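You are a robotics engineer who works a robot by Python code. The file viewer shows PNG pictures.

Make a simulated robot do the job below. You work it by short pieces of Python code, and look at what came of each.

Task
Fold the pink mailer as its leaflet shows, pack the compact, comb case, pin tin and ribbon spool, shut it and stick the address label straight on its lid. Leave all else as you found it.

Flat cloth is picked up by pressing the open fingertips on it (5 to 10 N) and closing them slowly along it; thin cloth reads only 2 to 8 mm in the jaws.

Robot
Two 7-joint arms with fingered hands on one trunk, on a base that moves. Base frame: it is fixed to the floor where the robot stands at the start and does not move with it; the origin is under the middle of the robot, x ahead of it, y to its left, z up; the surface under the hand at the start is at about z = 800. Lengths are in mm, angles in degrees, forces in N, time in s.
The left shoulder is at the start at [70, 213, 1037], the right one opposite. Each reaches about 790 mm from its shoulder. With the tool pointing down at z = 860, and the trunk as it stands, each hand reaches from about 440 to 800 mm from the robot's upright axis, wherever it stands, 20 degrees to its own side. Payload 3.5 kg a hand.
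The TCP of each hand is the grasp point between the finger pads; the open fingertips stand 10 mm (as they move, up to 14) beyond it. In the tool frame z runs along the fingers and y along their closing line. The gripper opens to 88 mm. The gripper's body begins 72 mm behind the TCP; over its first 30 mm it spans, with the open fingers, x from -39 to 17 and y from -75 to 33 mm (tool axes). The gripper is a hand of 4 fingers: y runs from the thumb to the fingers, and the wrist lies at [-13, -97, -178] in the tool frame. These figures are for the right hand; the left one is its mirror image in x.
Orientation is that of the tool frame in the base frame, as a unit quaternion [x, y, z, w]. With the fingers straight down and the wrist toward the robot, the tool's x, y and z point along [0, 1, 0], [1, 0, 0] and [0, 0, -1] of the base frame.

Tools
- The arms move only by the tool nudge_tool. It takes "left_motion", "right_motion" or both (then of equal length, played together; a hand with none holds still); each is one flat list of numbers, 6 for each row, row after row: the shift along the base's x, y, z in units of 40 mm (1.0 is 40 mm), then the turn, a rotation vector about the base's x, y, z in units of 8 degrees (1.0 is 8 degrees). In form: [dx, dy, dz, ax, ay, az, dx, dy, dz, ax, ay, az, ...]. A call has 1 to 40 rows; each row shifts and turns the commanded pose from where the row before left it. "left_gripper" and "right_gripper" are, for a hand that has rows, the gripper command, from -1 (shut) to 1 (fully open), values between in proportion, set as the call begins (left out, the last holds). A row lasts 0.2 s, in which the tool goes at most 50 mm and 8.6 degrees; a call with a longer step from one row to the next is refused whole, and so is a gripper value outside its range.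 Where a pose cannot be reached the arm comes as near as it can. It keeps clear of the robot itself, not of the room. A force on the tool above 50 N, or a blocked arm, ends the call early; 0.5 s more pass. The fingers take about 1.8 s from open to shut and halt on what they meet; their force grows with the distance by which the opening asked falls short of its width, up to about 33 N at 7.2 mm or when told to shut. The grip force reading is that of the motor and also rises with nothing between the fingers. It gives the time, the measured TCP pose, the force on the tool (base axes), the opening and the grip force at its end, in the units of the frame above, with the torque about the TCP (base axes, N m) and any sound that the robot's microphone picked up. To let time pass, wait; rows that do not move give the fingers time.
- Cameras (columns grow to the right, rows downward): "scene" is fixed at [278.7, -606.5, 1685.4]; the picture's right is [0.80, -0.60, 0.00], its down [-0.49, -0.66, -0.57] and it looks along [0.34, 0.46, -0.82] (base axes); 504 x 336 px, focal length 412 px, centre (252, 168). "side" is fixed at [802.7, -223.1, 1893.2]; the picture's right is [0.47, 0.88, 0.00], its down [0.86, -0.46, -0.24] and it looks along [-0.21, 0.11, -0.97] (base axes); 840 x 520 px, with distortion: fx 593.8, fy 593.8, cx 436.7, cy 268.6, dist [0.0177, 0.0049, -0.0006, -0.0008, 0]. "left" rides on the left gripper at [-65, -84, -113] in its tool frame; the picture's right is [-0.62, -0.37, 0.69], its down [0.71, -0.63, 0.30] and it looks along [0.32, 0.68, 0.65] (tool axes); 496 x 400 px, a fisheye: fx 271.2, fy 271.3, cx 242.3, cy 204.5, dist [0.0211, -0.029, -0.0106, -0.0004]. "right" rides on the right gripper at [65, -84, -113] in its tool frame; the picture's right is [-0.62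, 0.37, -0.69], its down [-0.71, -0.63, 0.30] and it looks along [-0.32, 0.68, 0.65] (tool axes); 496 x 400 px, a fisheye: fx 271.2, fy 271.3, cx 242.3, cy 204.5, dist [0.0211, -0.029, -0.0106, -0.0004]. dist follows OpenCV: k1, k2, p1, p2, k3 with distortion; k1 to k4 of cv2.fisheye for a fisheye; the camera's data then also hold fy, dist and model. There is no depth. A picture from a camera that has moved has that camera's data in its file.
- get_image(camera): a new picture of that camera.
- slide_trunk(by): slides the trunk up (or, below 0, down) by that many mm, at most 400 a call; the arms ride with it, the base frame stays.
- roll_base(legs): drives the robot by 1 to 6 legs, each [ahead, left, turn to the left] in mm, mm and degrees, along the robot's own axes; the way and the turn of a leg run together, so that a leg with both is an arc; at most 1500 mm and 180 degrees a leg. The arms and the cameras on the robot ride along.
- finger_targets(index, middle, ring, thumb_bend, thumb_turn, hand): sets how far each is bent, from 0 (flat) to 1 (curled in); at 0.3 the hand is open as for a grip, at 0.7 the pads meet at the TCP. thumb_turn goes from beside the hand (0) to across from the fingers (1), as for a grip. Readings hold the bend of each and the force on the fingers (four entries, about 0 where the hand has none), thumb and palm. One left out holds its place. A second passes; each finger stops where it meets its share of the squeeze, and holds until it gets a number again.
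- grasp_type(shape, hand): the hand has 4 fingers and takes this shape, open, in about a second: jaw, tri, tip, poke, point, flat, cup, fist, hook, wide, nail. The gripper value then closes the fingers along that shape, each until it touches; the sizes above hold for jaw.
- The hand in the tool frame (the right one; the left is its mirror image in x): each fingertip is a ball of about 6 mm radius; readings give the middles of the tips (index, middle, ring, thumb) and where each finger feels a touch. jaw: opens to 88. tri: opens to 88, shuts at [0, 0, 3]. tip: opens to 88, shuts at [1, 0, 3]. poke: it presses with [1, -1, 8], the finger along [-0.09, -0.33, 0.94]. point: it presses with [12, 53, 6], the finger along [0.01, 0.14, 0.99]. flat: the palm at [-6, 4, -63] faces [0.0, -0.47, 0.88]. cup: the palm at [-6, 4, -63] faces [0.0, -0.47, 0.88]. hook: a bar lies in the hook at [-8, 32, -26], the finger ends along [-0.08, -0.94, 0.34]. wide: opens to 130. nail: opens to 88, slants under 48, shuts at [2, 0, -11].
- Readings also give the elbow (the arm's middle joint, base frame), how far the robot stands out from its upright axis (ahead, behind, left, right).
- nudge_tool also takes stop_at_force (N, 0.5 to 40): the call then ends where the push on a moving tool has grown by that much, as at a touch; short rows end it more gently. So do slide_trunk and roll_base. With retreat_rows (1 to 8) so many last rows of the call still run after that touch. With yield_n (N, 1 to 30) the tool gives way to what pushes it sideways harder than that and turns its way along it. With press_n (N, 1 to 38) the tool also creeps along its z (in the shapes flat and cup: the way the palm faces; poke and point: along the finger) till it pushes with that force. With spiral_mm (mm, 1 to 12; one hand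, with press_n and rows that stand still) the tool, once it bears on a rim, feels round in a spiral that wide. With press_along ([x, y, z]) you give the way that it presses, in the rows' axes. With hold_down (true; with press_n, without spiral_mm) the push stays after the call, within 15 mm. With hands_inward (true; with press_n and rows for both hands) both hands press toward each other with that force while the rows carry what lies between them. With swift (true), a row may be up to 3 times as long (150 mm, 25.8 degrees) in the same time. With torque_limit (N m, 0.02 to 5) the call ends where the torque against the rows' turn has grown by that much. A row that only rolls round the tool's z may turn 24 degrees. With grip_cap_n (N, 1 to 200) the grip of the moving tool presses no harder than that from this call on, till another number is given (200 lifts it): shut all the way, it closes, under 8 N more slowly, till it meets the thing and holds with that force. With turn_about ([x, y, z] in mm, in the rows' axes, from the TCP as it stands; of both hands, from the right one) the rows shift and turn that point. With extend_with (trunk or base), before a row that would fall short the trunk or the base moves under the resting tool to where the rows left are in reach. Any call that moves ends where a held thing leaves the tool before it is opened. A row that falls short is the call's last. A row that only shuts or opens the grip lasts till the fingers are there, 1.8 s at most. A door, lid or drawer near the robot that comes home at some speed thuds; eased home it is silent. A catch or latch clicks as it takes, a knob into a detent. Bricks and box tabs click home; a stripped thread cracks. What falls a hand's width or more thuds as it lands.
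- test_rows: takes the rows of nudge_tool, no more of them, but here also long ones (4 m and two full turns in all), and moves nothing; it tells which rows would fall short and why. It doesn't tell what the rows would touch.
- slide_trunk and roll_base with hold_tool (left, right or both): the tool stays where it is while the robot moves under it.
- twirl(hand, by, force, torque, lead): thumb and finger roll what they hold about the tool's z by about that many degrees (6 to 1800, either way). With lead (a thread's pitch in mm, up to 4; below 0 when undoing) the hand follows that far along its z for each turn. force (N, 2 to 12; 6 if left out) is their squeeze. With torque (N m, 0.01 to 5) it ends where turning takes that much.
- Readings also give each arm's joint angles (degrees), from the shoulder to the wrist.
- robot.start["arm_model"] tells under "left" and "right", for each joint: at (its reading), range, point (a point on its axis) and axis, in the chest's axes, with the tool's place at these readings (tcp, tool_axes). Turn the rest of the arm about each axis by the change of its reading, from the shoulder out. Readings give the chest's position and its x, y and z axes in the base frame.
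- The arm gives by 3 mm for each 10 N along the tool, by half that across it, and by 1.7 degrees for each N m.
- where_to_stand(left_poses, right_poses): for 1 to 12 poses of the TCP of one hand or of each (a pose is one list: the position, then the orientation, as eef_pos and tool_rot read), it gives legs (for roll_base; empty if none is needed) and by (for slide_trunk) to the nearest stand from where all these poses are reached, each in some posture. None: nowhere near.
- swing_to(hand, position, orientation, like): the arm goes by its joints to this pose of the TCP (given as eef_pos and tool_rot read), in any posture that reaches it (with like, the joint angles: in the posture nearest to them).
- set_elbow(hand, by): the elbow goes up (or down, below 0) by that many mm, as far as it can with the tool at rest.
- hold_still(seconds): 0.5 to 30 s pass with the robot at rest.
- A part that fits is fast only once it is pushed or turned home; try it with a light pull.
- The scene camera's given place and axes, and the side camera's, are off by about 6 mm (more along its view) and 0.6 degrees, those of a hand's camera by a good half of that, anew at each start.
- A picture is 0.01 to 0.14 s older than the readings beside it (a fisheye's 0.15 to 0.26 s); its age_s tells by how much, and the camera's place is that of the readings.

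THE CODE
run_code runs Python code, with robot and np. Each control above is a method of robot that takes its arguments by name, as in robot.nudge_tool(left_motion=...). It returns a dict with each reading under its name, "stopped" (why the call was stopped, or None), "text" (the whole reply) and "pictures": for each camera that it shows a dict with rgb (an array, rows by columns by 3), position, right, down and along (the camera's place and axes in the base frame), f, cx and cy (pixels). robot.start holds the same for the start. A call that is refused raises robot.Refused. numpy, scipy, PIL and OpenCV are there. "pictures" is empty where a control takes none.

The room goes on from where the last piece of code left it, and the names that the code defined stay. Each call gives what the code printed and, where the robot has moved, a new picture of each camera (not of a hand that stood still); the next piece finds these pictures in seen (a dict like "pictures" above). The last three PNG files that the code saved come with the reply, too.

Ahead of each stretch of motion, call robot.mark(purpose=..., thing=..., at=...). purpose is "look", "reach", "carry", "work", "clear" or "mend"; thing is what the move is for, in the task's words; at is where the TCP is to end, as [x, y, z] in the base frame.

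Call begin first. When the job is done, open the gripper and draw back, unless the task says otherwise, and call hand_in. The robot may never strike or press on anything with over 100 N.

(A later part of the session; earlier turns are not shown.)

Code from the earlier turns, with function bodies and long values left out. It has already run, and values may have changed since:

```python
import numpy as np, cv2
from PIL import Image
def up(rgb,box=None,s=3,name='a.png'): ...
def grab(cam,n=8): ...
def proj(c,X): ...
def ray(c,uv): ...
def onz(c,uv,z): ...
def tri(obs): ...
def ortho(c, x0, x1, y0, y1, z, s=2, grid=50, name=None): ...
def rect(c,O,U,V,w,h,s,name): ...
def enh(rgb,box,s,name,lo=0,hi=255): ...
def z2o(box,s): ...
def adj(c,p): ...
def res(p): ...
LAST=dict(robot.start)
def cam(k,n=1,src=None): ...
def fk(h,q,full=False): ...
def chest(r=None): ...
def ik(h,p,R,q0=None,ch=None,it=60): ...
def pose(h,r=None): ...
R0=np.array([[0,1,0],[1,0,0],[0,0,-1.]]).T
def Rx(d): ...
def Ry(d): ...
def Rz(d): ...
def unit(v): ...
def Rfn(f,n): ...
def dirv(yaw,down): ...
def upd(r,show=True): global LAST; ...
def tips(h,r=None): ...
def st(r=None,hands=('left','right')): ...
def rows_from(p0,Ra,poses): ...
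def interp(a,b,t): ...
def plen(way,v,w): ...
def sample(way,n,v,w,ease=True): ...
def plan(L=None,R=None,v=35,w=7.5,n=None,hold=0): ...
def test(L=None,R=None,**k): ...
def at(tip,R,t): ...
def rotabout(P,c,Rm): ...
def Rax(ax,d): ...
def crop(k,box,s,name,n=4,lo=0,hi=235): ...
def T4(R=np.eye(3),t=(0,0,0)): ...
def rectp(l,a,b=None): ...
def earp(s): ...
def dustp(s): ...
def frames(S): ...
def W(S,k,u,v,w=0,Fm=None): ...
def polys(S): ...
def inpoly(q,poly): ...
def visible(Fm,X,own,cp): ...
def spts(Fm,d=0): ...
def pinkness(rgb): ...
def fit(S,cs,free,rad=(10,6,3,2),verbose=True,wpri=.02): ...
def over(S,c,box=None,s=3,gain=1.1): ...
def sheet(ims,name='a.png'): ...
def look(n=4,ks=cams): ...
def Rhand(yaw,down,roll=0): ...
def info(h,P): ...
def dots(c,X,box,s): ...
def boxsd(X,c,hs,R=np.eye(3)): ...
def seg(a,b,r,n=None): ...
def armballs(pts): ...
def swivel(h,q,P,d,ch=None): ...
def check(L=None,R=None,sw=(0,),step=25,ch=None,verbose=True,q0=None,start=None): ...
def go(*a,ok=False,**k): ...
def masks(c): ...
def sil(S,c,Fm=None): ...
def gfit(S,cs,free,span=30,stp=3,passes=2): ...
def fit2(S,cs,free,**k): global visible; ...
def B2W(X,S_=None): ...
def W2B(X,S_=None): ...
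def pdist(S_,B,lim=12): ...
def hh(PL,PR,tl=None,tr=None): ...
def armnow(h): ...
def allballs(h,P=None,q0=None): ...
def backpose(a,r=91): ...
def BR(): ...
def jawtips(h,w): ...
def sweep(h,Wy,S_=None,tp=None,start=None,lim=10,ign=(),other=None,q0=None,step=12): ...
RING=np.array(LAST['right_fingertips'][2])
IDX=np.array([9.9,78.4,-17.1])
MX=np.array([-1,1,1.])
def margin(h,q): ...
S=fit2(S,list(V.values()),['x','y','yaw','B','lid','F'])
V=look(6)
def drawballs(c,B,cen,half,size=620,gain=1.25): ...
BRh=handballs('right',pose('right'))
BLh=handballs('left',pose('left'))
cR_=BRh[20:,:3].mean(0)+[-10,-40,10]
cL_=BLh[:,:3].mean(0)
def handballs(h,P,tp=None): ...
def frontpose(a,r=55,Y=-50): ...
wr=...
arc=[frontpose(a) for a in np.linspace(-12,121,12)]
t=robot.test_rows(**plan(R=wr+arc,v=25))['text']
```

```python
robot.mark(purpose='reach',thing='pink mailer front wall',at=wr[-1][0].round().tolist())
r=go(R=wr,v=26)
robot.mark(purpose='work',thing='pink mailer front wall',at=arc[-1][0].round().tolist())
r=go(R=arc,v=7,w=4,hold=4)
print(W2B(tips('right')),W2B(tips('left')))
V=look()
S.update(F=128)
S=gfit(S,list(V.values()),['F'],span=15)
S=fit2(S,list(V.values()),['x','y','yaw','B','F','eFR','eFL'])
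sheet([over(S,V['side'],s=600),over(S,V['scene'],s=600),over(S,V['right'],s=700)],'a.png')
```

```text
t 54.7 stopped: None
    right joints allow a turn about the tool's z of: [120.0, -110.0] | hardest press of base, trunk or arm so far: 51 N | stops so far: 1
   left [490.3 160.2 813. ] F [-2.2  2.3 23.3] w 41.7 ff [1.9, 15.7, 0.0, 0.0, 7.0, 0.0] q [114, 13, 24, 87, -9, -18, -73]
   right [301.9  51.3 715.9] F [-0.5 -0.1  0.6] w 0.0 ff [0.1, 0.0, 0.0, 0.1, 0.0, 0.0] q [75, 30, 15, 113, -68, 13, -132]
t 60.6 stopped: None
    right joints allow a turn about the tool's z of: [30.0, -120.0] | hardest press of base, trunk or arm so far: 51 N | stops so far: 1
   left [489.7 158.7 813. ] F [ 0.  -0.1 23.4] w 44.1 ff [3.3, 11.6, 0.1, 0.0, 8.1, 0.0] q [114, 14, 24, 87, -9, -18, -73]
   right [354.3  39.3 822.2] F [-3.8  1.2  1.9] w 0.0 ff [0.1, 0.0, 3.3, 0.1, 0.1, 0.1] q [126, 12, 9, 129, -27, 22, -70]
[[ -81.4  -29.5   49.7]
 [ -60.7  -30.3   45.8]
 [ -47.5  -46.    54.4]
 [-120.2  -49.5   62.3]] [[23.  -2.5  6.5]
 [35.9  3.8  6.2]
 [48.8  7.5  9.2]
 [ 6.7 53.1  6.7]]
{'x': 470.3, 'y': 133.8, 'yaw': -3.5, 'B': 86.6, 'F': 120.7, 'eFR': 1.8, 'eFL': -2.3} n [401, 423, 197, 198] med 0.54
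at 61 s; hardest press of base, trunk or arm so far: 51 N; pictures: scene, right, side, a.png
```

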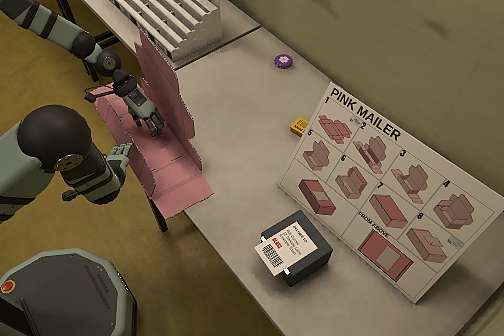

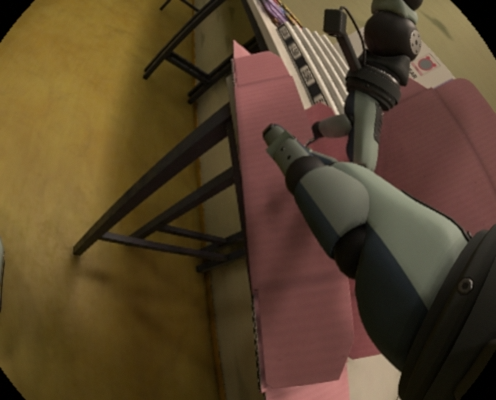

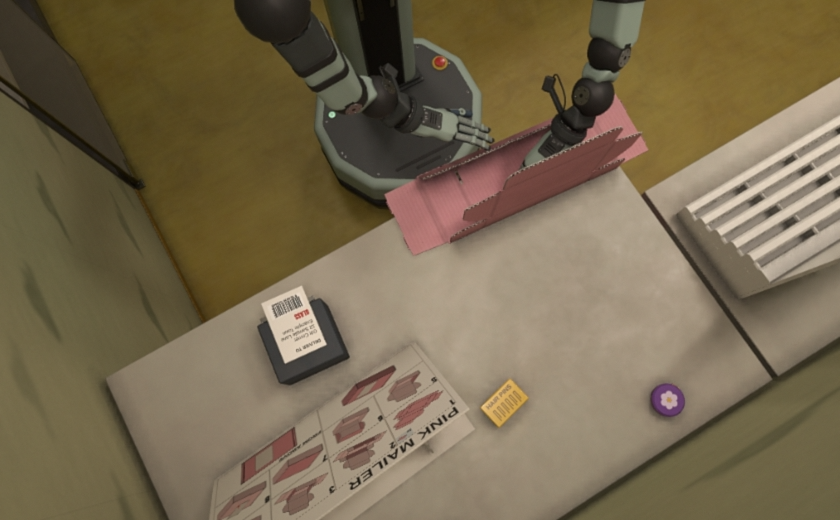

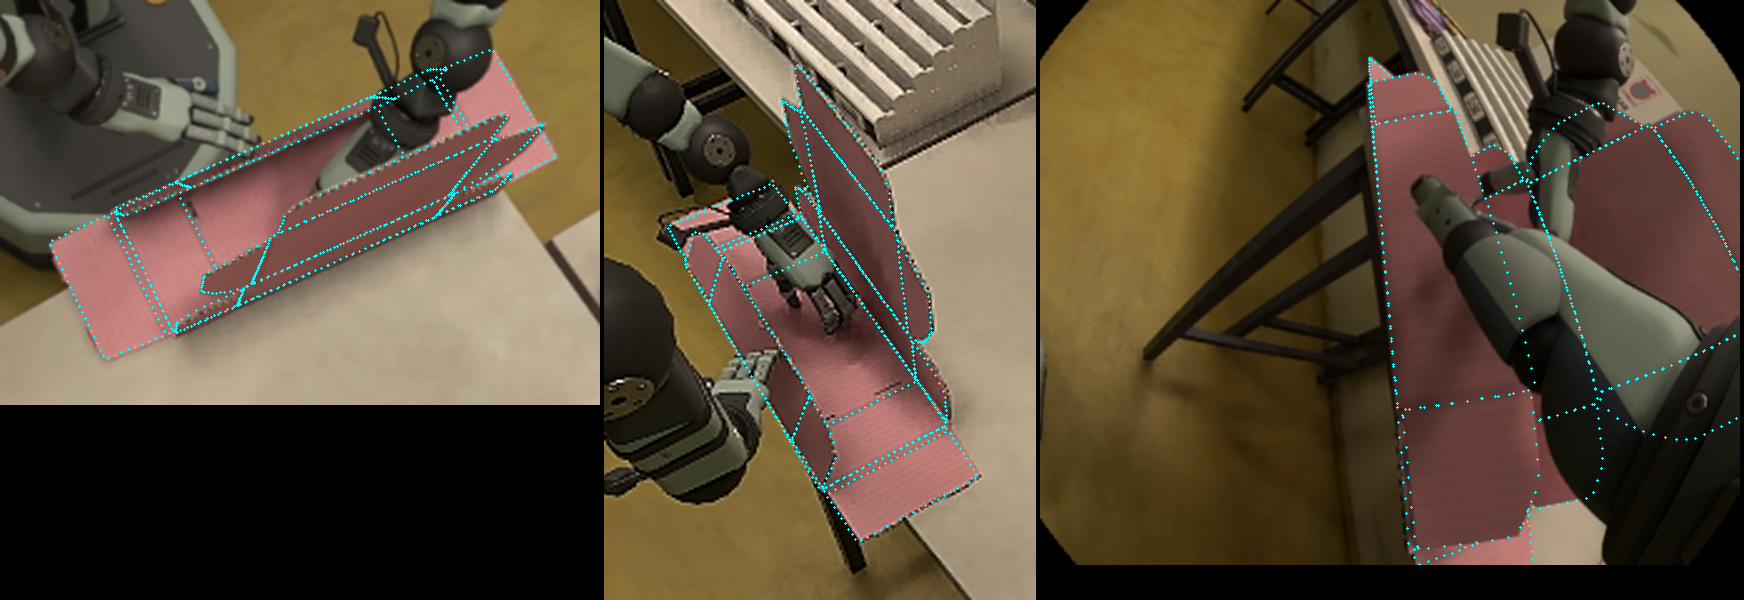

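```python
r=go(R=[frontpose(126,52),frontpose(131,50)],v=5,hold=4)
print(W2B(tips('right')))
V=look()
S.update(F=129,eFR=0,eFL=0)
S=gfit(S,list(V.values()),['F'],span=8)
S=fit2(S,list(V.values()),['x','y','yaw','B','F'])
```

```text
t 62.2 stopped: None
    right joints allow a turn about the tool's z of: [30.0, -130.0] | hardest press of base, trunk or arm so far: 51 N | stops so far: 1
   left [489.7 158.6 813. ] F [-0.2 -0.5 23. ] w 44.1 ff [2.9, 11.7, 0.0, 0.0, 8.1, 0.0] q [114, 13, 24, 87, -9, -18, -73]
   right [360.3  38.1 814.4] F [-2.5  0.1  5.2] w 0.0 ff [0.0, 0.0, 5.2, 0.0, 0.0, 0.0] q [124, 12, 9, 127, -28, 22, -70]
[[ -73.9  -30.6   42.3]
 [ -53.2  -31.6   38.3]
 [ -40.8  -48.5   42.1]
 [-112.9  -50.3   54.9]]
{'x': 470.2, 'y': 133.9, 'yaw': -3.4, 'B': 86.6, 'F': 130.4} n [401, 423, 216, 202] med 0.53
at 62 s; hardest press of base, trunk or arm so far: 51 N; pictures: scene, right, side
```

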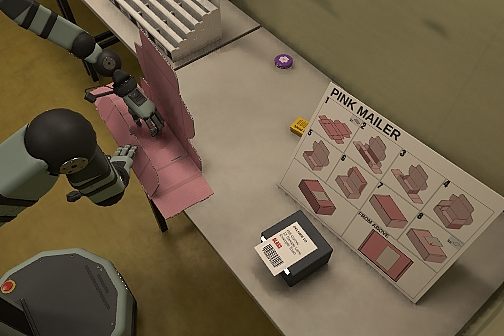

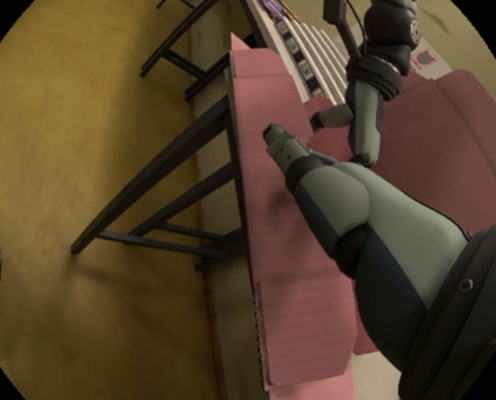

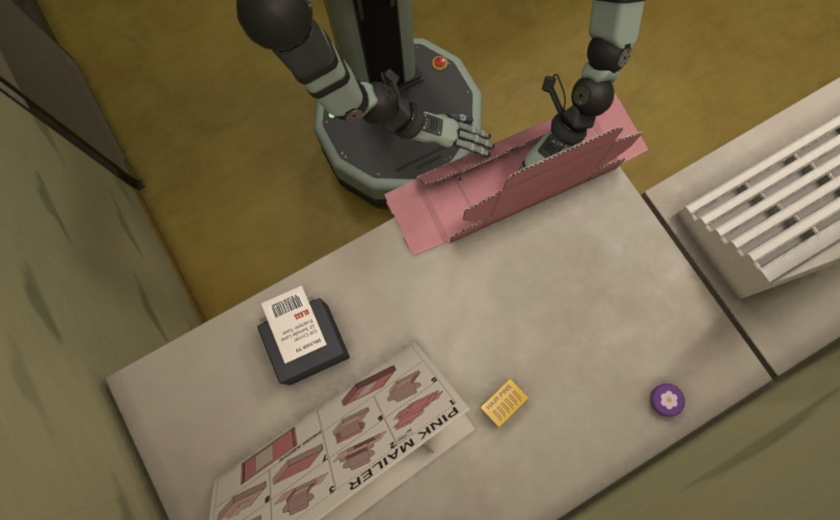

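```python
S.update(x=470.3,y=133.9,yaw=-3.5,F=90)
wr=[frontpose(a,52) for a in(115,95,72)]+[at(B2W([-142,-115,52]),BR()@Rhand(72,32),IDX)]
sweep('right',wr[3:],start=wr[2])
robot.mark(purpose='clear',thing='pink mailer front wall',at=wr[-1][0].round().tolist())
r=go(R=wr,v=16)
robot.mark(purpose='reach',thing='pink mailer front right ear',at=at(B2W([-84,-162,30]),BR()@Rhand(82,45),IDX)[0].round().tolist())
r=upd(robot.finger_targets(index=0,middle=1,ring=1,thumb_bend=.75,thumb_turn=.6,hand='right'))
print(LAST['right_fingertips'],LAST['right_bend'])
V=look()
S=gfit(S,list(V.values()),['F'],span=12)
S=fit2(S,list(V.values()),['x','y','yaw','B','F'])
BRh=handballs('right',pose('right'));cR_=BRh[21:,:3].mean(0)
sheet([drawballs(V['side'],BRh,cR_,55),drawballs(V['scene'],BRh,cR_,45),over(S,V['right'],s=760)],'a.png')
```

```text
right q [137, 17, -7, 136, -29, 3, -87] {}
t 64.7 stopped: None
    right joints allow a turn about the tool's z of: [20.0, -110.0] | hardest press of base, trunk or arm so far: 51 N | stops so far: 1
   left [489.6 158.4 813.4] F [-0.6 -1.  23. ] w 44.3 ff [5.0, 9.4, 0.1, 0.0, 9.3, 0.0] q [114, 13, 24, 87, -9, -18, -72]
   right [302.  -53.2 835.5] F [ 0.1  0.1 -0.3] w 0.0 ff [0.0, 0.0, 0.1, 0.0, 0.1, 0.0] q [137, 18, -7, 136, -27, 3, -86]
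t 66.0 stopped: None
    hardest press of base, trunk or arm so far: 51 N | stops so far: 1
   left [489.9 158.3 813.4] F [ 0.3 -1.1 22.7] w 44.1 ff [5.2, 8.7, 0.0, 0.1, 9.4, 0.0] q [114, 13, 24, 87, -9, -18, -72]
   right [302.1 -53.  835.3] F [-0.5  0.5  0.4] w 73.6 ff [0.0, 0.1, 0.0, 0.0, 0.0, 0.0] q [137, 18, -7, 136, -27, 3, -86]
[[9.8, 80.8, -20.8], [-9.1, 22.6, 8.0], [-25.5, 20.7, 2.5], [55.8, 6.3, -19.9]] [0.0, 0.52, 0.57, 0.78, 0.31]
{'x': 469.9, 'y': 133.6, 'yaw': -3.3, 'B': 86.5, 'F': 93.2} n [427, 423, 169, 203] med 0.57
at 66 s; hardest press of base, trunk or arm so far: 51 N; pictures: scene, right, side
```

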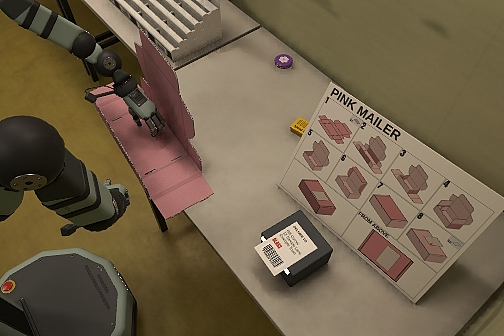

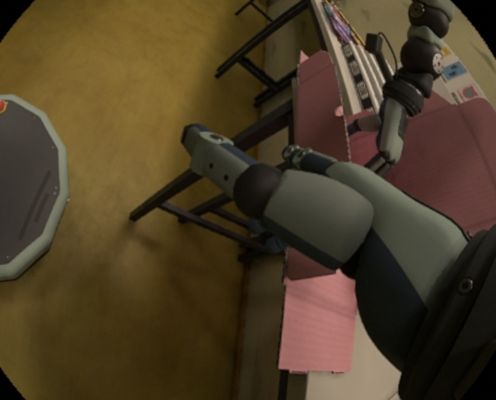

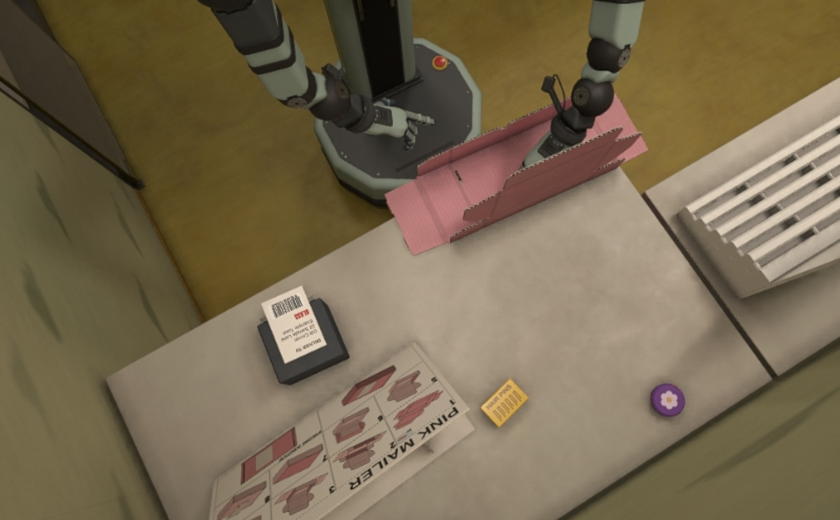

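```python
r=upd(robot.hold_still(seconds=.5))
print(LAST['right_fingertips'],LAST['right_bend'],W2B(tips('right')))
V=look()
S=fit2(S,list(V.values()),['x','y','yaw','B','F'])
BRh=handballs('right',pose('right'));cR_=BRh[21:,:3].mean(0)
sheet([drawballs(V['side'],BRh,cR_,55),drawballs(V['scene'],BRh,cR_,45),over(S,V['right'],s=760)],'a.png')
```

```text
t 66.5 stopped: None
    hardest press of base, trunk or arm so far: 51 N | stops so far: 1
   left [489.7 158.2 813.4] F [ 0.4 -0.7 22.9] w 44.1 ff [7.0, 7.9, 0.0, 0.1, 8.5, 0.0] q [114, 13, 24, 87, -9, -18, -72]
   right [302.1 -53.  835.4] F [-0.3 -0.8  0.1] w 72.9 ff [0.0, 0.1, 0.0, 0.0, 0.0, 0.1] q [137, 18, -7, 136, -27, 3, -86]
[[9.8, 80.8, -20.8], [-7.9, -5.0, -5.9], [-21.6, -7.0, -10.1], [48.6, 3.0, -13.2]] [0.0, 0.76, 0.77, 0.83, 0.32] [[-139.9 -115.8   50. ]
 [-150.9 -203.1   37.4]
 [-138.5 -209.2   41.6]
 [-201.8 -177.1   44.7]]
{'x': 469.7, 'y': 133.4, 'yaw': -3.3, 'B': 86.4, 'F': 92.3} n [422, 421, 187, 201] med 0.54
at 66 s; hardest press of base, trunk or arm so far: 51 N; pictures: scene, side
```

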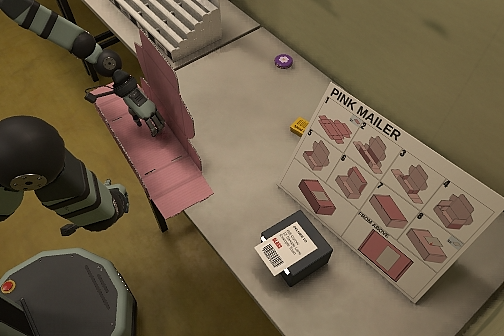

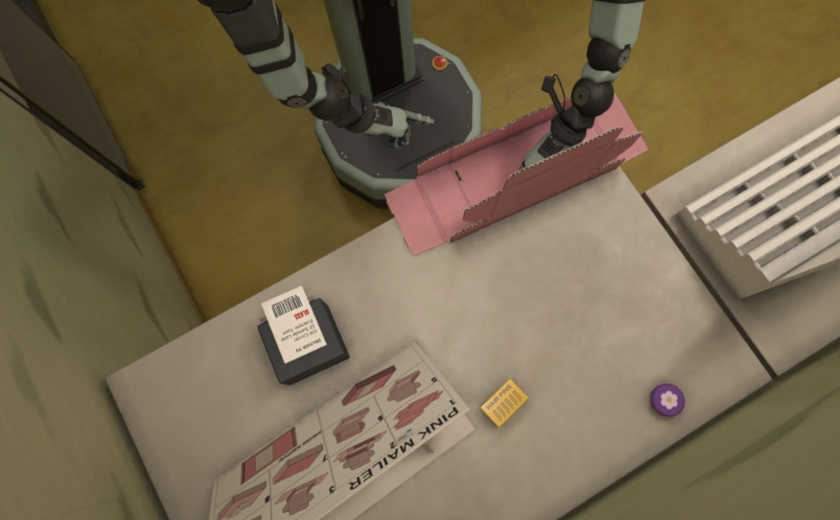

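```python
S.update(x=469.9,y=133.6,yaw=-3.4,F=92.3,B=86.5)
IDX=np.array([9.8,80.8,-20.8])
def earpose(h,front,e,r=50,z=26,yaw=None,down=45,off=8):
    sy=-1 if h=='right' else 1;sx=1 if front else -1;e_=np.radians(e)
    d=np.array([np.sin(e_)*sx,np.cos(e_)*sy]);n=np.array([-np.cos(e_)*sx,np.sin(e_)*sy])
    xy=np.array([-73.*sx+(0 if front else 1.5),112.*sy])+r*d+off*n
    if yaw is None: yaw=80 if front else 90-10*np.clip(e/60,0,1)
    return at(B2W([xy[0],xy[1],z]),BR()@Rhand(-sy*yaw,down),IDX*(MX if h=='left' else 1))
pre=[at(B2W([-110,-150,36]),BR()@Rhand(78,42),IDX),earpose('right',True,-10)]
sweep('right',pre,other=allballs('left'))
for e in(0,30,60,90,130): print(e,pdist({**S,'eFR':e},allballs('right',earpose('right',True,e)),10),hh(pose('left'),earpose('right',True,e)))
arc=[earpose('right',True,e) for e in np.linspace(0,131,11)]
check(R=pre+arc)
robot.mark(purpose='reach',thing='pink mailer front right ear',at=pre[-1][0].round().tolist())
r=go(R=pre,v=22)
robot.mark(purpose='work',thing='pink mailer front right ear',at=arc[-1][0].round().tolist())
r=go(R=arc,v=8,hold=3)
print(LAST['right_fingertips'],LAST['right_bend'],W2B(tips('right'))[0])
V=look()
S.update(eFR=126)
S=gfit(S,list(V.values()),['F','eFR'],span=10)
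S=fit2(S,list(V.values()),['x','y','yaw','F','eFR'])
sheet([over(S,V['side'],s=600),over(S,V['right'],s=650),over(S,V['left'],s=650)],'a.png')
```

```text
right q [135, 11, -7, 117, -22, -15, -83] {'eFR': (10, 29, [48, -25, -18], '@1.00')}
0 {'eFR': (1, 29, [50, -26, -9])} 172
30 {'eFR': (1, 29, [49, -27, -9])} 157
60 {'eFR': (1, 29, [49, -28, -9])} 134
90 {'eFR': (0, 29, [49, -28, -8])} 108
130 {'eFR': (-1, 29, [49, -28, -7])} 81
right ik err [0. 0. 0.] q [128, 4, 4, 102, -19, -20, -70] clear {('hand', 'table'): (22, 0.8)}
t 68.0 stopped: None
    right joints allow a turn about the tool's z of: [70.0, -110.0] | hardest press of base, trunk or arm so far: 51 N | stops so far: 1
   left [489.7 158.2 813.5] F [ 0.6 -1.4 22. ] w 42.9 ff [11.7, 7.4, 0.0, 0.1, 3.9, 0.0] q [114, 14, 24, 87, -9, -18, -72]
   right [ 361.7 -104.   827.9] F [ 0.   0.5 -0.6] w 69.9 ff [0.0, 0.1, 0.0, 0.0, 0.0, 0.0] q [135, 11, -7, 118, -22, -14, -84]
t 72.5 stopped: None
    right joints allow a turn about the tool's z of: [80.0, -160.0] | hardest press of base, trunk or arm so far: 51 N | stops so far: 1
   left [490.7 159.6 812.7] F [-1.3  0.9 24. ] w 46.6 ff [7.1, 9.5, 0.1, 0.0, 7.8, 0.1] q [114, 14, 24, 88, -9, -18, -73]
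   right [424.9 -32.7 830.8] F [ 1.2 -0.9  0.1] w 74.3 ff [1.1, 0.1, 0.0, 0.0, 0.0, 0.0] q [129, 4, 3, 103, -19, -20, -70]
[[12.6, 86.1, -26.9], [-8.2, -5.7, -48.1], [-20.9, -7.8, -53.3], [38.3, 1.8, -7.5]] [0.0, 1.0, 1.0, 0.86, 0.66] [-31.9 -77.9  32.8]
{'x': 471.2, 'y': 133.4, 'yaw': -3.5, 'F': 83.8, 'eFR': 136.6} n [411, 322, 219, 280] med 0.54
at 73 s; hardest press of base, trunk or arm so far: 51 N; pictures: scene, right, side, a.png
```

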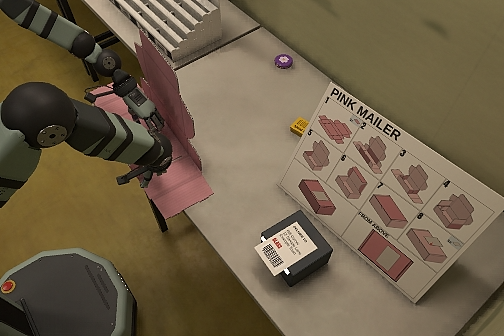

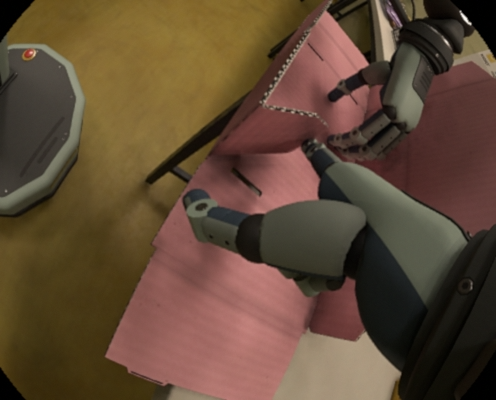

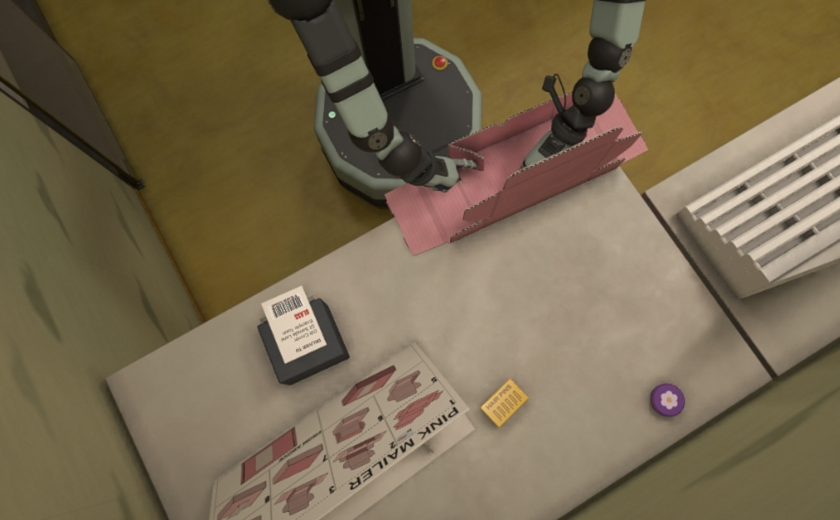

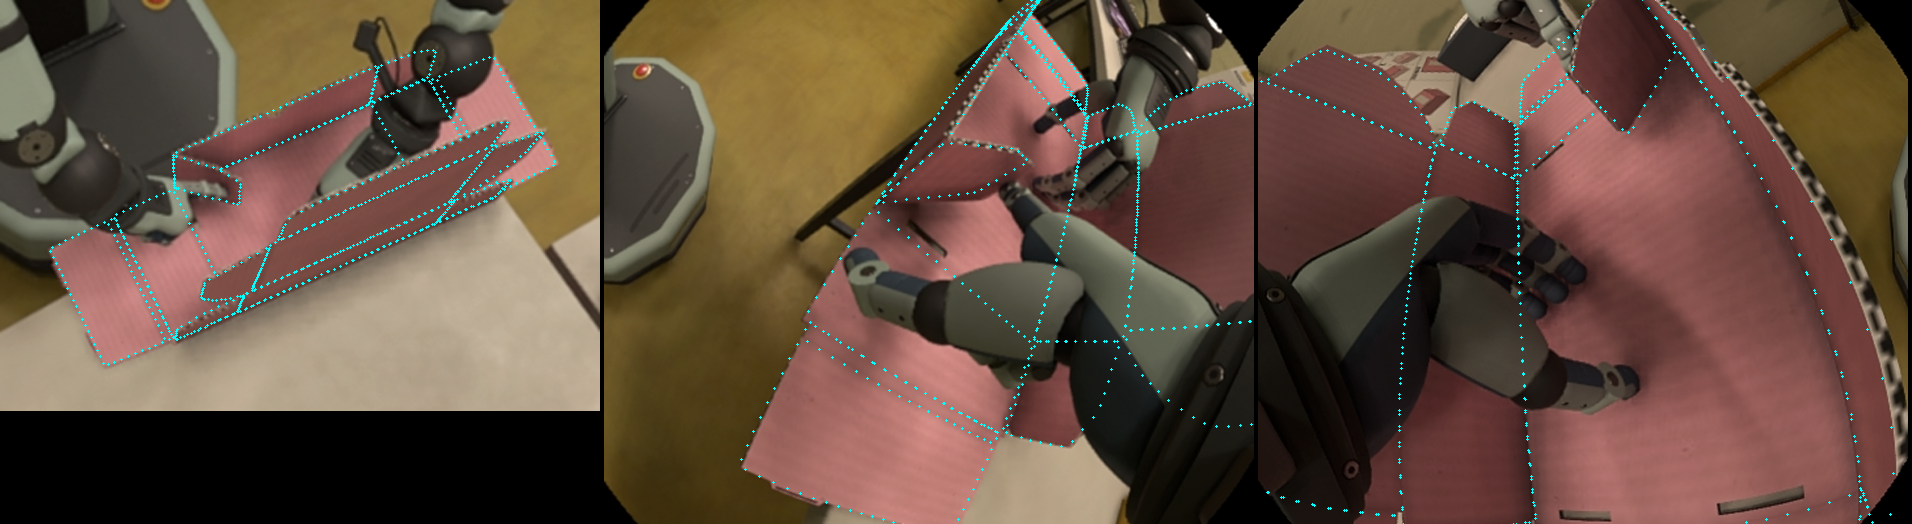

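```python
IDX=np.array(LAST['right_fingertips'][0])
wr=[earpose('right',True,e) for e in(115,95,75)]+[at(B2W([-5,-160,28]),BR()@Rhand(84,45),IDX)]
robot.mark(purpose='clear',thing='pink mailer front right ear',at=wr[-1][0].round().tolist())
r=go(R=wr,v=14)
print(LAST['right_fingertips'])
V=look()
S.update(eFR=95,F=91)
S=gfit(S,list(V.values()),['F','eFR'],span=14)
S=fit2(S,list(V.values()),['x','y','yaw','F','eFR','B'])
sheet([over(S,V['side'],s=600),over(S,V['right'],s=650),over(S,V['left'],s=650)],'a.png')
```

```text
t 74.6 stopped: None
    right joints allow a turn about the tool's z of: [190.0, -150.0] | hardest press of base, trunk or arm so far: 51 N | stops so far: 1
   left [490.9 158.  812.4] F [ 0.1 -1.7 23. ] w 41.8 ff [5.5, 9.9, 0.0, 0.0, 8.3, 0.1] q [114, 14, 24, 88, -9, -18, -72]
   right [ 453.2 -116.4  826.4] F [-0.3  0.1 -0.5] w 69.7 ff [0.0, 0.0, 0.0, 0.1, 0.0, 0.0] q [125, 12, -5, 93, -24, -30, -80]
[[10.1, 80.6, -21.1], [-8.2, -5.7, -48.1], [-20.9, -7.8, -53.3], [38.3, 1.8, -7.5]]
{'x': 473.0, 'y': 133.5, 'yaw': -3.5, 'F': 82.6, 'eFR': 89.5, 'B': 87.2} n [425, 309, 215, 221] med 0.47
at 75 s; hardest press of base, trunk or arm so far: 51 N; pictures: scene, right, left, side, a.png
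```

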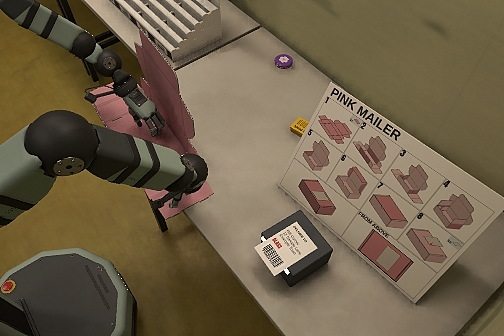

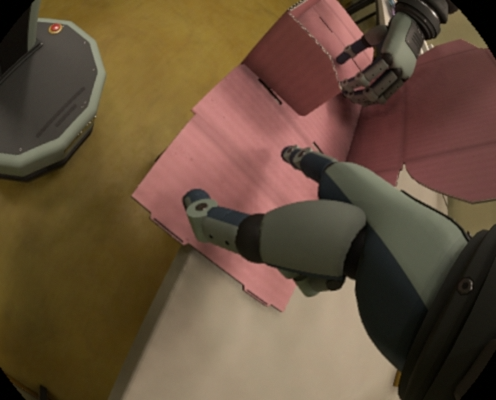

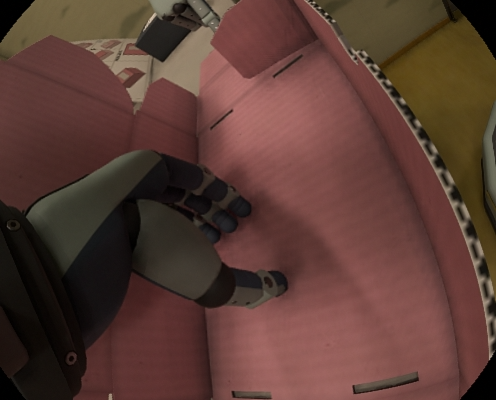

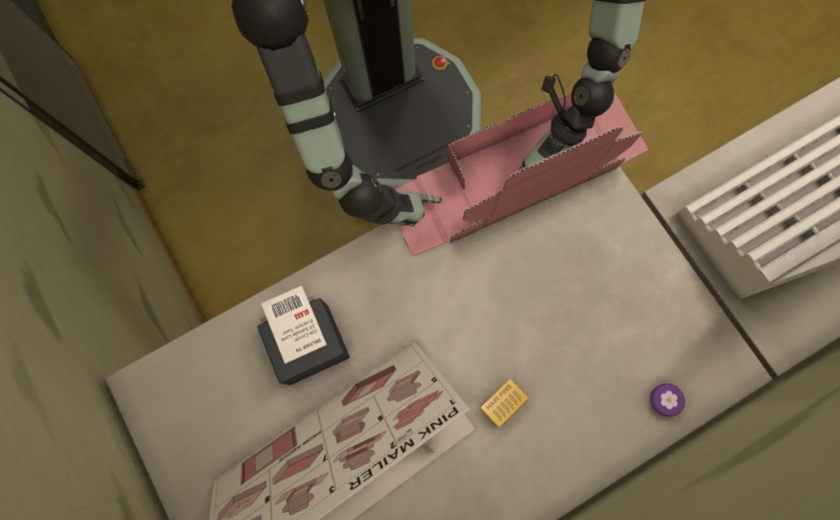

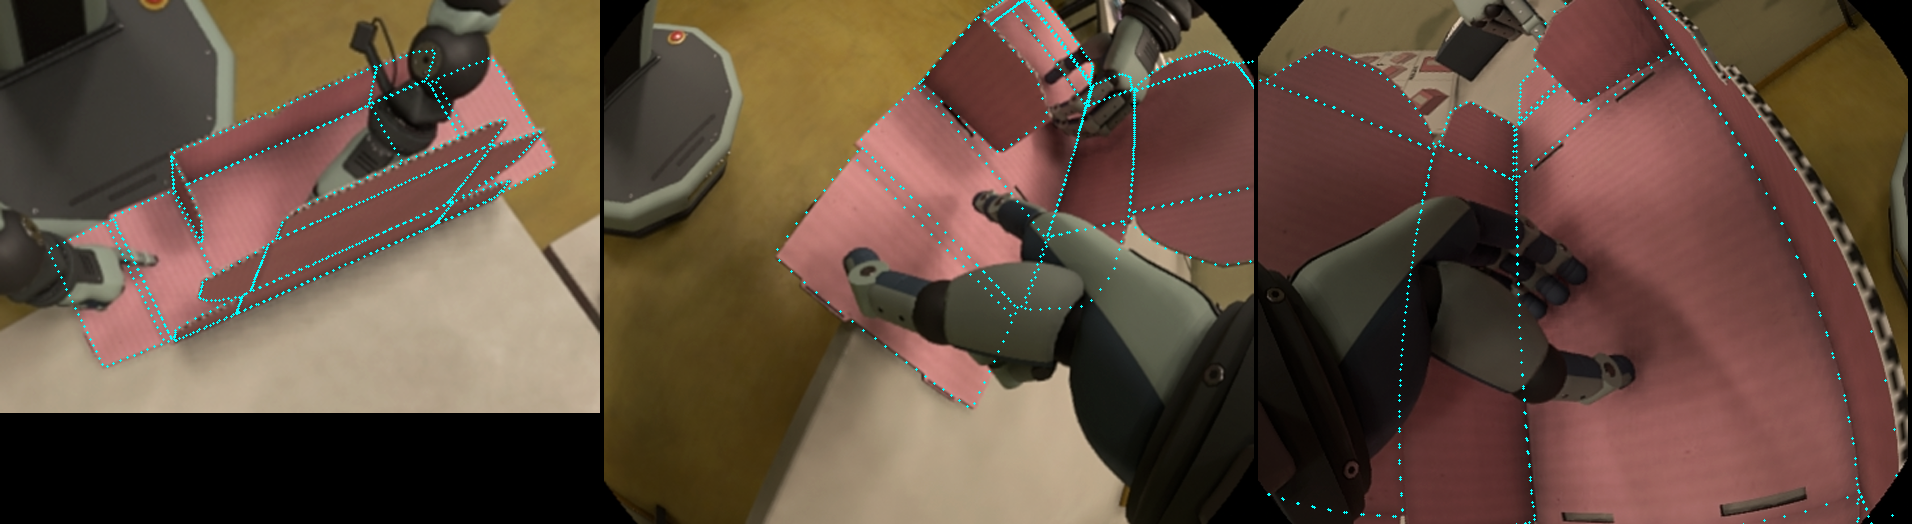

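```python
S.update(x=471,y=133.5,yaw=-3.5,B=86.5)
IDX=np.array([9.8,80.8,-20.8])
pre=[at(B2W([45,-196,26]),BR()@Rhand(87,45),IDX),at(B2W([88,-198,24]),BR()@Rhand(90,45),IDX),earpose('right',False,-9,z=21)]
sweep('right',pre,other=allballs('left'),lim=14)
for e in(0,30,60,90,130): print(e,pdist({**S,'eBR':e},allballs('right',earpose('right',False,e,z=21)),14),hh(pose('left'),earpose('right',False,e,z=21)))
arc=[earpose('right',False,e,z=21) for e in np.linspace(0,131,11)]
check(R=pre+arc,sw=(0,-12,12))
```

```text
right q [104, 13, 7, 49, -25, -55, -76] {'eBR': (5, 24, [71, 50, -14], '@1.00'), 'table': (17, 29, '@1.00')}
0 {'eBR': (-3, 25, [68, 44, -7])} 146
30 {'eBR': (0, 29, [50, 20, -8])} 139
60 {'eBR': (0, 29, [50, 19, -8])} 123
90 {'eBR': (0, 29, [50, 18, -8])} 99
130 {'eBR': (0, 29, [50, 19, -8])} 66
right ik err [0.1 0.  0.3] q [120, 4, 4, 84, -20, -30, -67] clear {('hand', 'table'): (17, 0.54)}
at 75 s; hardest press of base, trunk or arm so far: 51 N; pictures: none, as the robot has not moved
```

```python
pre[2]=earpose('right',False,-12,z=21)
robot.mark(purpose='reach',thing='pink mailer back right ear',at=pre[-1][0].round().tolist())
r=go(R=pre,v=22)
robot.mark(purpose='work',thing='pink mailer back right ear',at=arc[-1][0].round().tolist())
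r=go(R=arc,v=9,hold=3)
print(LAST['right_fingertips'],W2B(tips('right'))[0])
V=look()
S.update(eBR=133,B=82)
S=gfit(S,list(V.values()),['B','eBR'],span=12)
S=fit2(S,list(V.values()),['x','y','yaw','F','B','lid','eBR','eFR'])
sheet([over(S,V['side'],s=600),over(S,V['right'],s=650),over(S,V['left'],s=650)],'a.png')
```

```text
t 76.7 stopped: None
    right joints allow a turn about the tool's z of: [160.0, -20.0] | hardest press of base, trunk or arm so far: 51 N | stops so far: 1
   left [491.2 157.6 812.3] F [ 0.7 -1.6 23.7] w 43.2 ff [4.1, 9.9, 0.0, 0.0, 9.4, 0.0] q [114, 13, 24, 88, -9, -18, -72]
   right [ 559.8 -116.1  823.2] F [ 0.2  0.4 -0.5] w 69.5 ff [0.0, 0.0, 0.0, 0.0, 0.0, 0.0] q [105, 12, 6, 50, -26, -55, -76]
t 81.2 stopped: None
    right joints allow a turn about the tool's z of: [120.0, -80.0] | hardest press of base, trunk or arm so far: 51 N | stops so far: 1
   left [490.6 158.3 812.1] F [-0.8 -1.3 22.9] w 40.8 ff [1.1, 13.5, 0.1, 0.0, 8.7, 0.0] q [114, 13, 24, 88, -9, -18, -73]
   right [486.1 -36.  822.2] F [-1.  -1.  -0.6] w 77.1 ff [1.2, 0.1, 0.1, 0.0, 0.1, 0.0] q [120, 4, 4, 85, -20, -29, -67]
[[1.8, 85.1, -26.5], [-8.2, -5.7, -48.1], [-20.9, -7.8, -53.3], [38.3, 1.8, -7.5]] [ 38.6 -80.3  23.9]
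{'x': 472.4, 'y': 132.9, 'yaw': -3.3, 'F': 83.4, 'B': 81.2, 'lid': -5.1, 'eBR': 135.7, 'eFR': 89.9} n [439, 290, 214, 194] med 0.54
at 81 s; hardest press of base, trunk or arm so far: 51 N; pictures: scene, right, side, a.png
```

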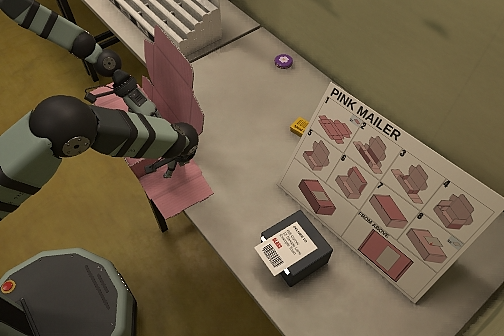

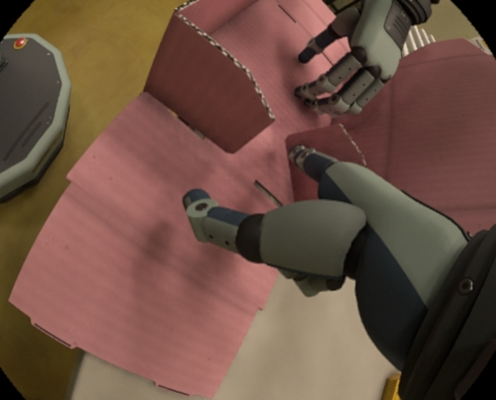

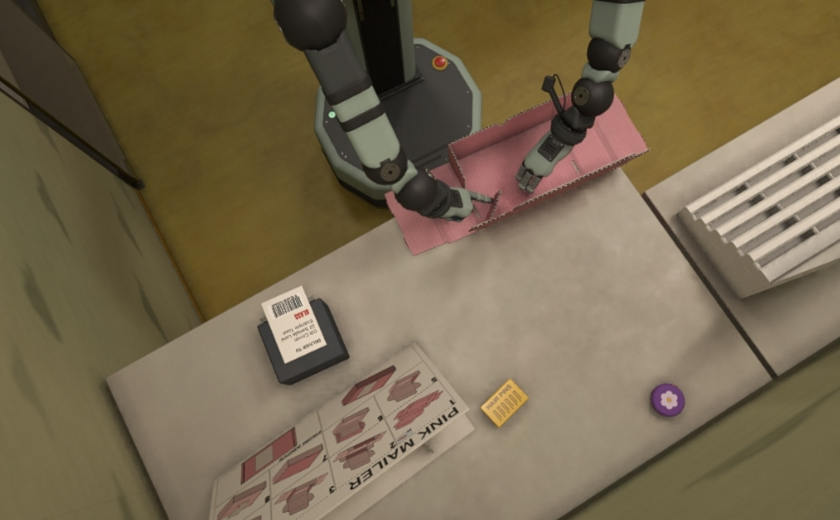

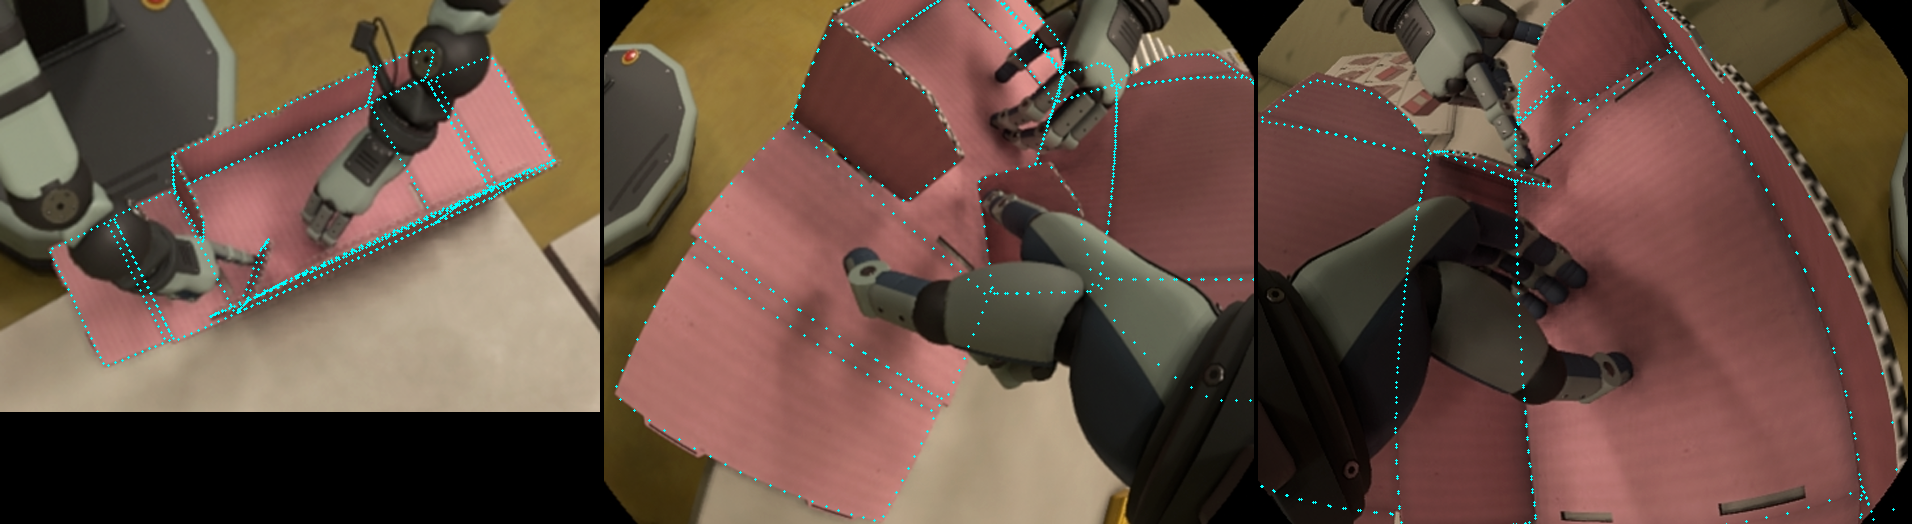

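```python
S.update(x=471.3,y=133.3,yaw=-3.4,B=77,lid=0,eBR=90,F=83)
def unload(h):
    # commanded pose lies below the measured one while a hand presses
    F=np.array(LAST[h+'_ft_force']);return np.array([0,0,max(0,F[2])*.42])
RRh=BR()@Rz(68)@R0
wr=[earpose('right',False,e,z=22) for e in(115,95,75)]
robot.mark(purpose='clear',thing='pink mailer back right ear',at=wr[-1][0].round().tolist())
r=go(R=wr,v=14)
wr=[at(B2W([18,-140,60]),BR()@Rhand(78,42),IDX),(B2W([-5,-150,100]),BR()@Rz(72)@R0)]
p,R=pose('left');u=unload('left')
wl=[(p+[0,0,22],R),(B2W([-8,90,50]),BR()@Rz(-72)@R0),(B2W([-30,190,85]),BR()@Rhand(-78,36))]
sweep('right',wr,lim=14);sweep('left',wl,lim=14,ign=('floor','table'))
robot.mark(purpose='reach',thing='pink mailer front left ear',at=wl[-1][0].round().tolist())
r=go(L=[(a_+u,b_) for a_,b_ in wl],R=wr,v=25)
r=upd(robot.finger_targets(index=0,middle=1,ring=1,thumb_bend=.75,thumb_turn=.6,hand='left'),False)
r=upd(robot.grasp_type(shape='jaw',hand='right'))
print(LAST['left_fingertips'],LAST['right_fingertips'],W2B(pose('left')[0]))
V=look()
S=gfit(S,list(V.values()),['B','eBR'],span=10)
S=fit2(S,list(V.values()),['x','y','yaw','F','B','eBR','eFR'])
```

```text
t 82.8 stopped: None
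    right joints allow a turn about the tool's z of: [150.0, -170.0] | hardest press of base, trunk or arm so far: 51 N | stops so far: 1
   left [490.9 158.4 812.2] F [ 0.3 -0.8 24.7] w 45.4 ff [6.0, 8.4, 0.0, 0.0, 9.6, 0.0] q [114, 14, 24, 88, -9, -18, -73]
   right [481.8 -84.9 826.4] F [0.1 0.  0.2] w 68.2 ff [0.0, 0.0, 0.1, 0.0, 0.0, 0.0] q [122, 10, 1, 87, -20, -31, -73]
right q [135, 14, 7, 102, -22, -21, -64] {'eBR': (8, 29, [74, 61, -8], '@0.50')}
left q [133, 28, 7, 94, -11, -41, -90] {}
t 85.8 stopped: None
    left joints allow a turn about the tool's z of: [140.0, -300.0] | right joints allow a turn about the tool's z of: [100.0, -160.0] | hardest press of base, trunk or arm so far: 51 N | stops so far: 1
   left [447.6 329.5 886.6] F [0.1 0.3 0.2] w 45.1 ff [0.0, 0.1, 0.0, 0.0, 0.0, 0.0] q [135, 27, 5, 96, -12, -40, -89]
   right [458.5 -16.5 901.9] F [ 0.1 -1.2  0.4] w 69.4 ff [0.1, 0.0, 0.1, 0.0, 0.0, 0.1] q [136, 14, 7, 103, -23, -21, -64]
t 88.0 stopped: None
    hardest press of base, trunk or arm so far: 51 N | stops so far: 1
   left [447.8 329.5 886.6] F [ 0.4 -0.4 -1.1] w 73.0 ff [0.0, 0.1, 0.0, 0.0, 0.0, 0.1] q [135, 27, 5, 96, -12, -40, -89]
   right [458.6 -16.4 901.9] F [-0.8  0.4 -1.1] w 77.9 ff [0.1, 0.1, 0.0, 0.1, 0.0, 0.1] q [136, 14, 7, 103, -23, -21, -64]
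[[-10.3, 81.7, -21.3], [8.1, -12.1, -41.6], [20.2, -15.2, -45.3], [-38.9, -0.4, -6.7]] [[4.3, 51.8, 1.0], [-8.9, 42.9, 2.5], [-23.2, 44.0, 0.9], [3.6, -48.8, 2.3]] [-35.1 194.5  82.6]
{'x': 472.0, 'y': 133.5, 'yaw': -3.5, 'F': 83.0, 'B': 76.2, 'eBR': 89.0, 'eFR': 90.7} n [439, 359, 349, 398] med 0.62
at 88 s; hardest press of base, trunk or arm so far: 51 N; pictures: scene, right, left, side
```

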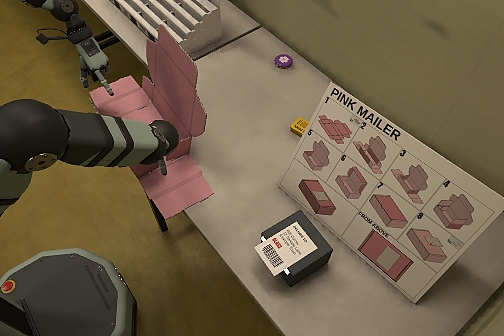

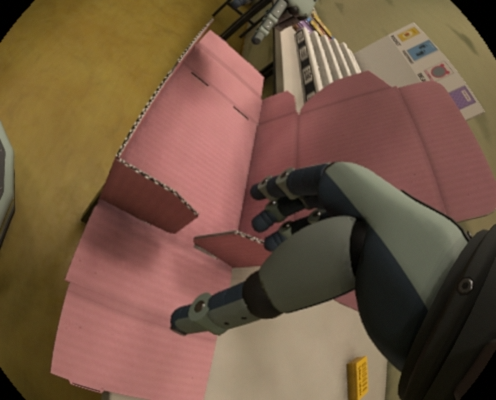

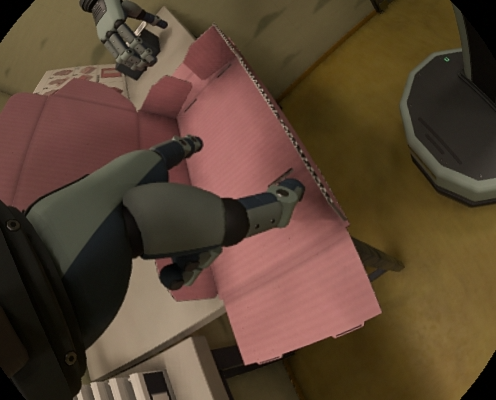

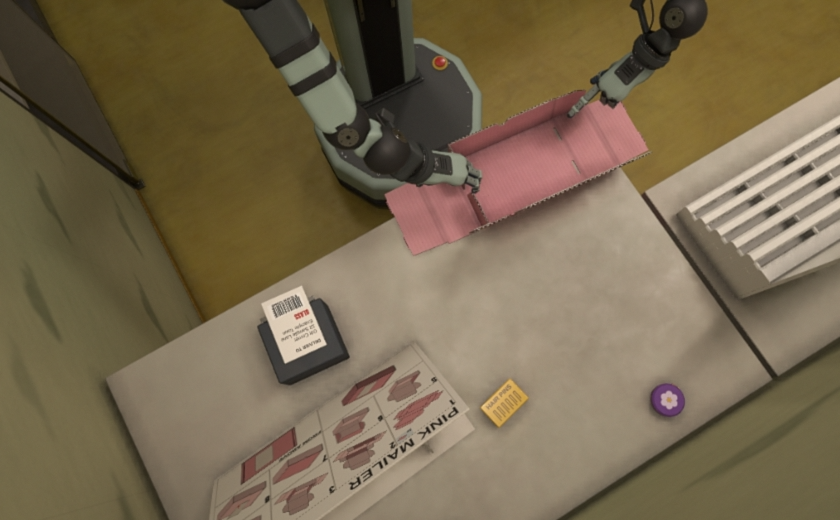

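```python
S.update(x=471.6,y=133.5,yaw=-3.5,B=76.3,F=83,eBR=89.5,eFR=90)
RRh=BR()@Rz(68)@R0;tr=jawtips('right',44)
wr=[(B2W([-2,-75,100]),RRh),(B2W([0,-36,70]),RRh),(B2W([0,-35,14]),RRh)]
pre=[at(B2W([-45,150,88]),BR()@Rhand(-80,42),IDX*MX),at(B2W([-98,160,82]),BR()@Rhand(-80,45),IDX*MX),earpose('left',True,-17,z=24)]
sweep('right',wr,tp=tr,lim=14,ign=('floor','table'));sweep('right',wr[:2],tp=jawtips('right',70),lim=14);sweep('left',pre,lim=14,other=allballs('right',wr[-1]))
robot.mark(purpose='reach',thing='pink mailer floor and front left ear',at=wr[-1][0].round().tolist())
r=go(L=pre,R=wr,v=22,rg=44)
robot.mark(purpose='work',thing='pink mailer floor (hold it down)',at=B2W([0,-35,8]).round().tolist())
r=upd(robot.nudge_tool(right_motion=[0,0,-.1,0,0,0]+[0.]*24,press_n=16,hold_down=True))
print(W2B(tips('right')),LAST['left_fingertips'],W2B(tips('left'))[0])
```

```text
right q [120, -1, 17, 94, -17, -6, -53] {}
right q [128, 0, 18, 97, -16, -11, -50] {}
left q [134, 26, -5, 107, -10, -29, -101] {'eFL': (9, 29, [46, 60, -17], '@0.79')}
t 90.8 stopped: None
    left joints allow a turn about the tool's z of: [110.0, -310.0] | right joints allow a turn about the tool's z of: [80.0, -100.0] | hardest press of base, trunk or arm so far: 51 N | stops so far: 1
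   left [387.2 380.5 827.3] F [0.  0.1 0.4] w 68.6 ff [0.0, 0.1, 0.0, 0.0, 0.1, 0.0] q [134, 27, -5, 108, -8, -29, -102]
   right [468.9  99.8 817.7] F [ 0.2 -1.   0.6] w 43.3 ff [0.0, 0.0, 0.0, 0.1, 0.1, 0.0] q [120, -1, 17, 94, -17, -6, -53]
t 92.2 stopped: None
    right joints allow a turn about the tool's z of: [90.0, -100.0] | hardest press of base, trunk or arm so far: 51 N | stops so far: 1
   left [386.7 380.5 827.7] F [-0.2  0.1  0. ] w 68.6 ff [0.1, 0.0, 0.0, 0.0, 0.1, 0.0] q [134, 27, -5, 107, -8, -29, -102]
   right [470.4  99.8 812.5] F [-1.1 -1.  15.4] w 45.2 ff [1.8, 1.5, 0.0, 0.0, 12.1, 0.0] q [119, -2, 16, 93, -17, -6, -53]
[[  6.8  -5.7   5.9]
 [ 20.7 -10.5   5.4]
 [ 32.7 -16.    8. ]
 [ -9.7 -61.    5.4]] [[-10.1, 80.8, -21.1], [7.9, -7.1, -48.3], [20.2, -7.4, -53.6], [-37.5, 1.9, -7.9]] [-95.5 157.4  25.2]
at 92 s; hardest press of base, trunk or arm so far: 51 N; pictures: scene, right, left, side
```

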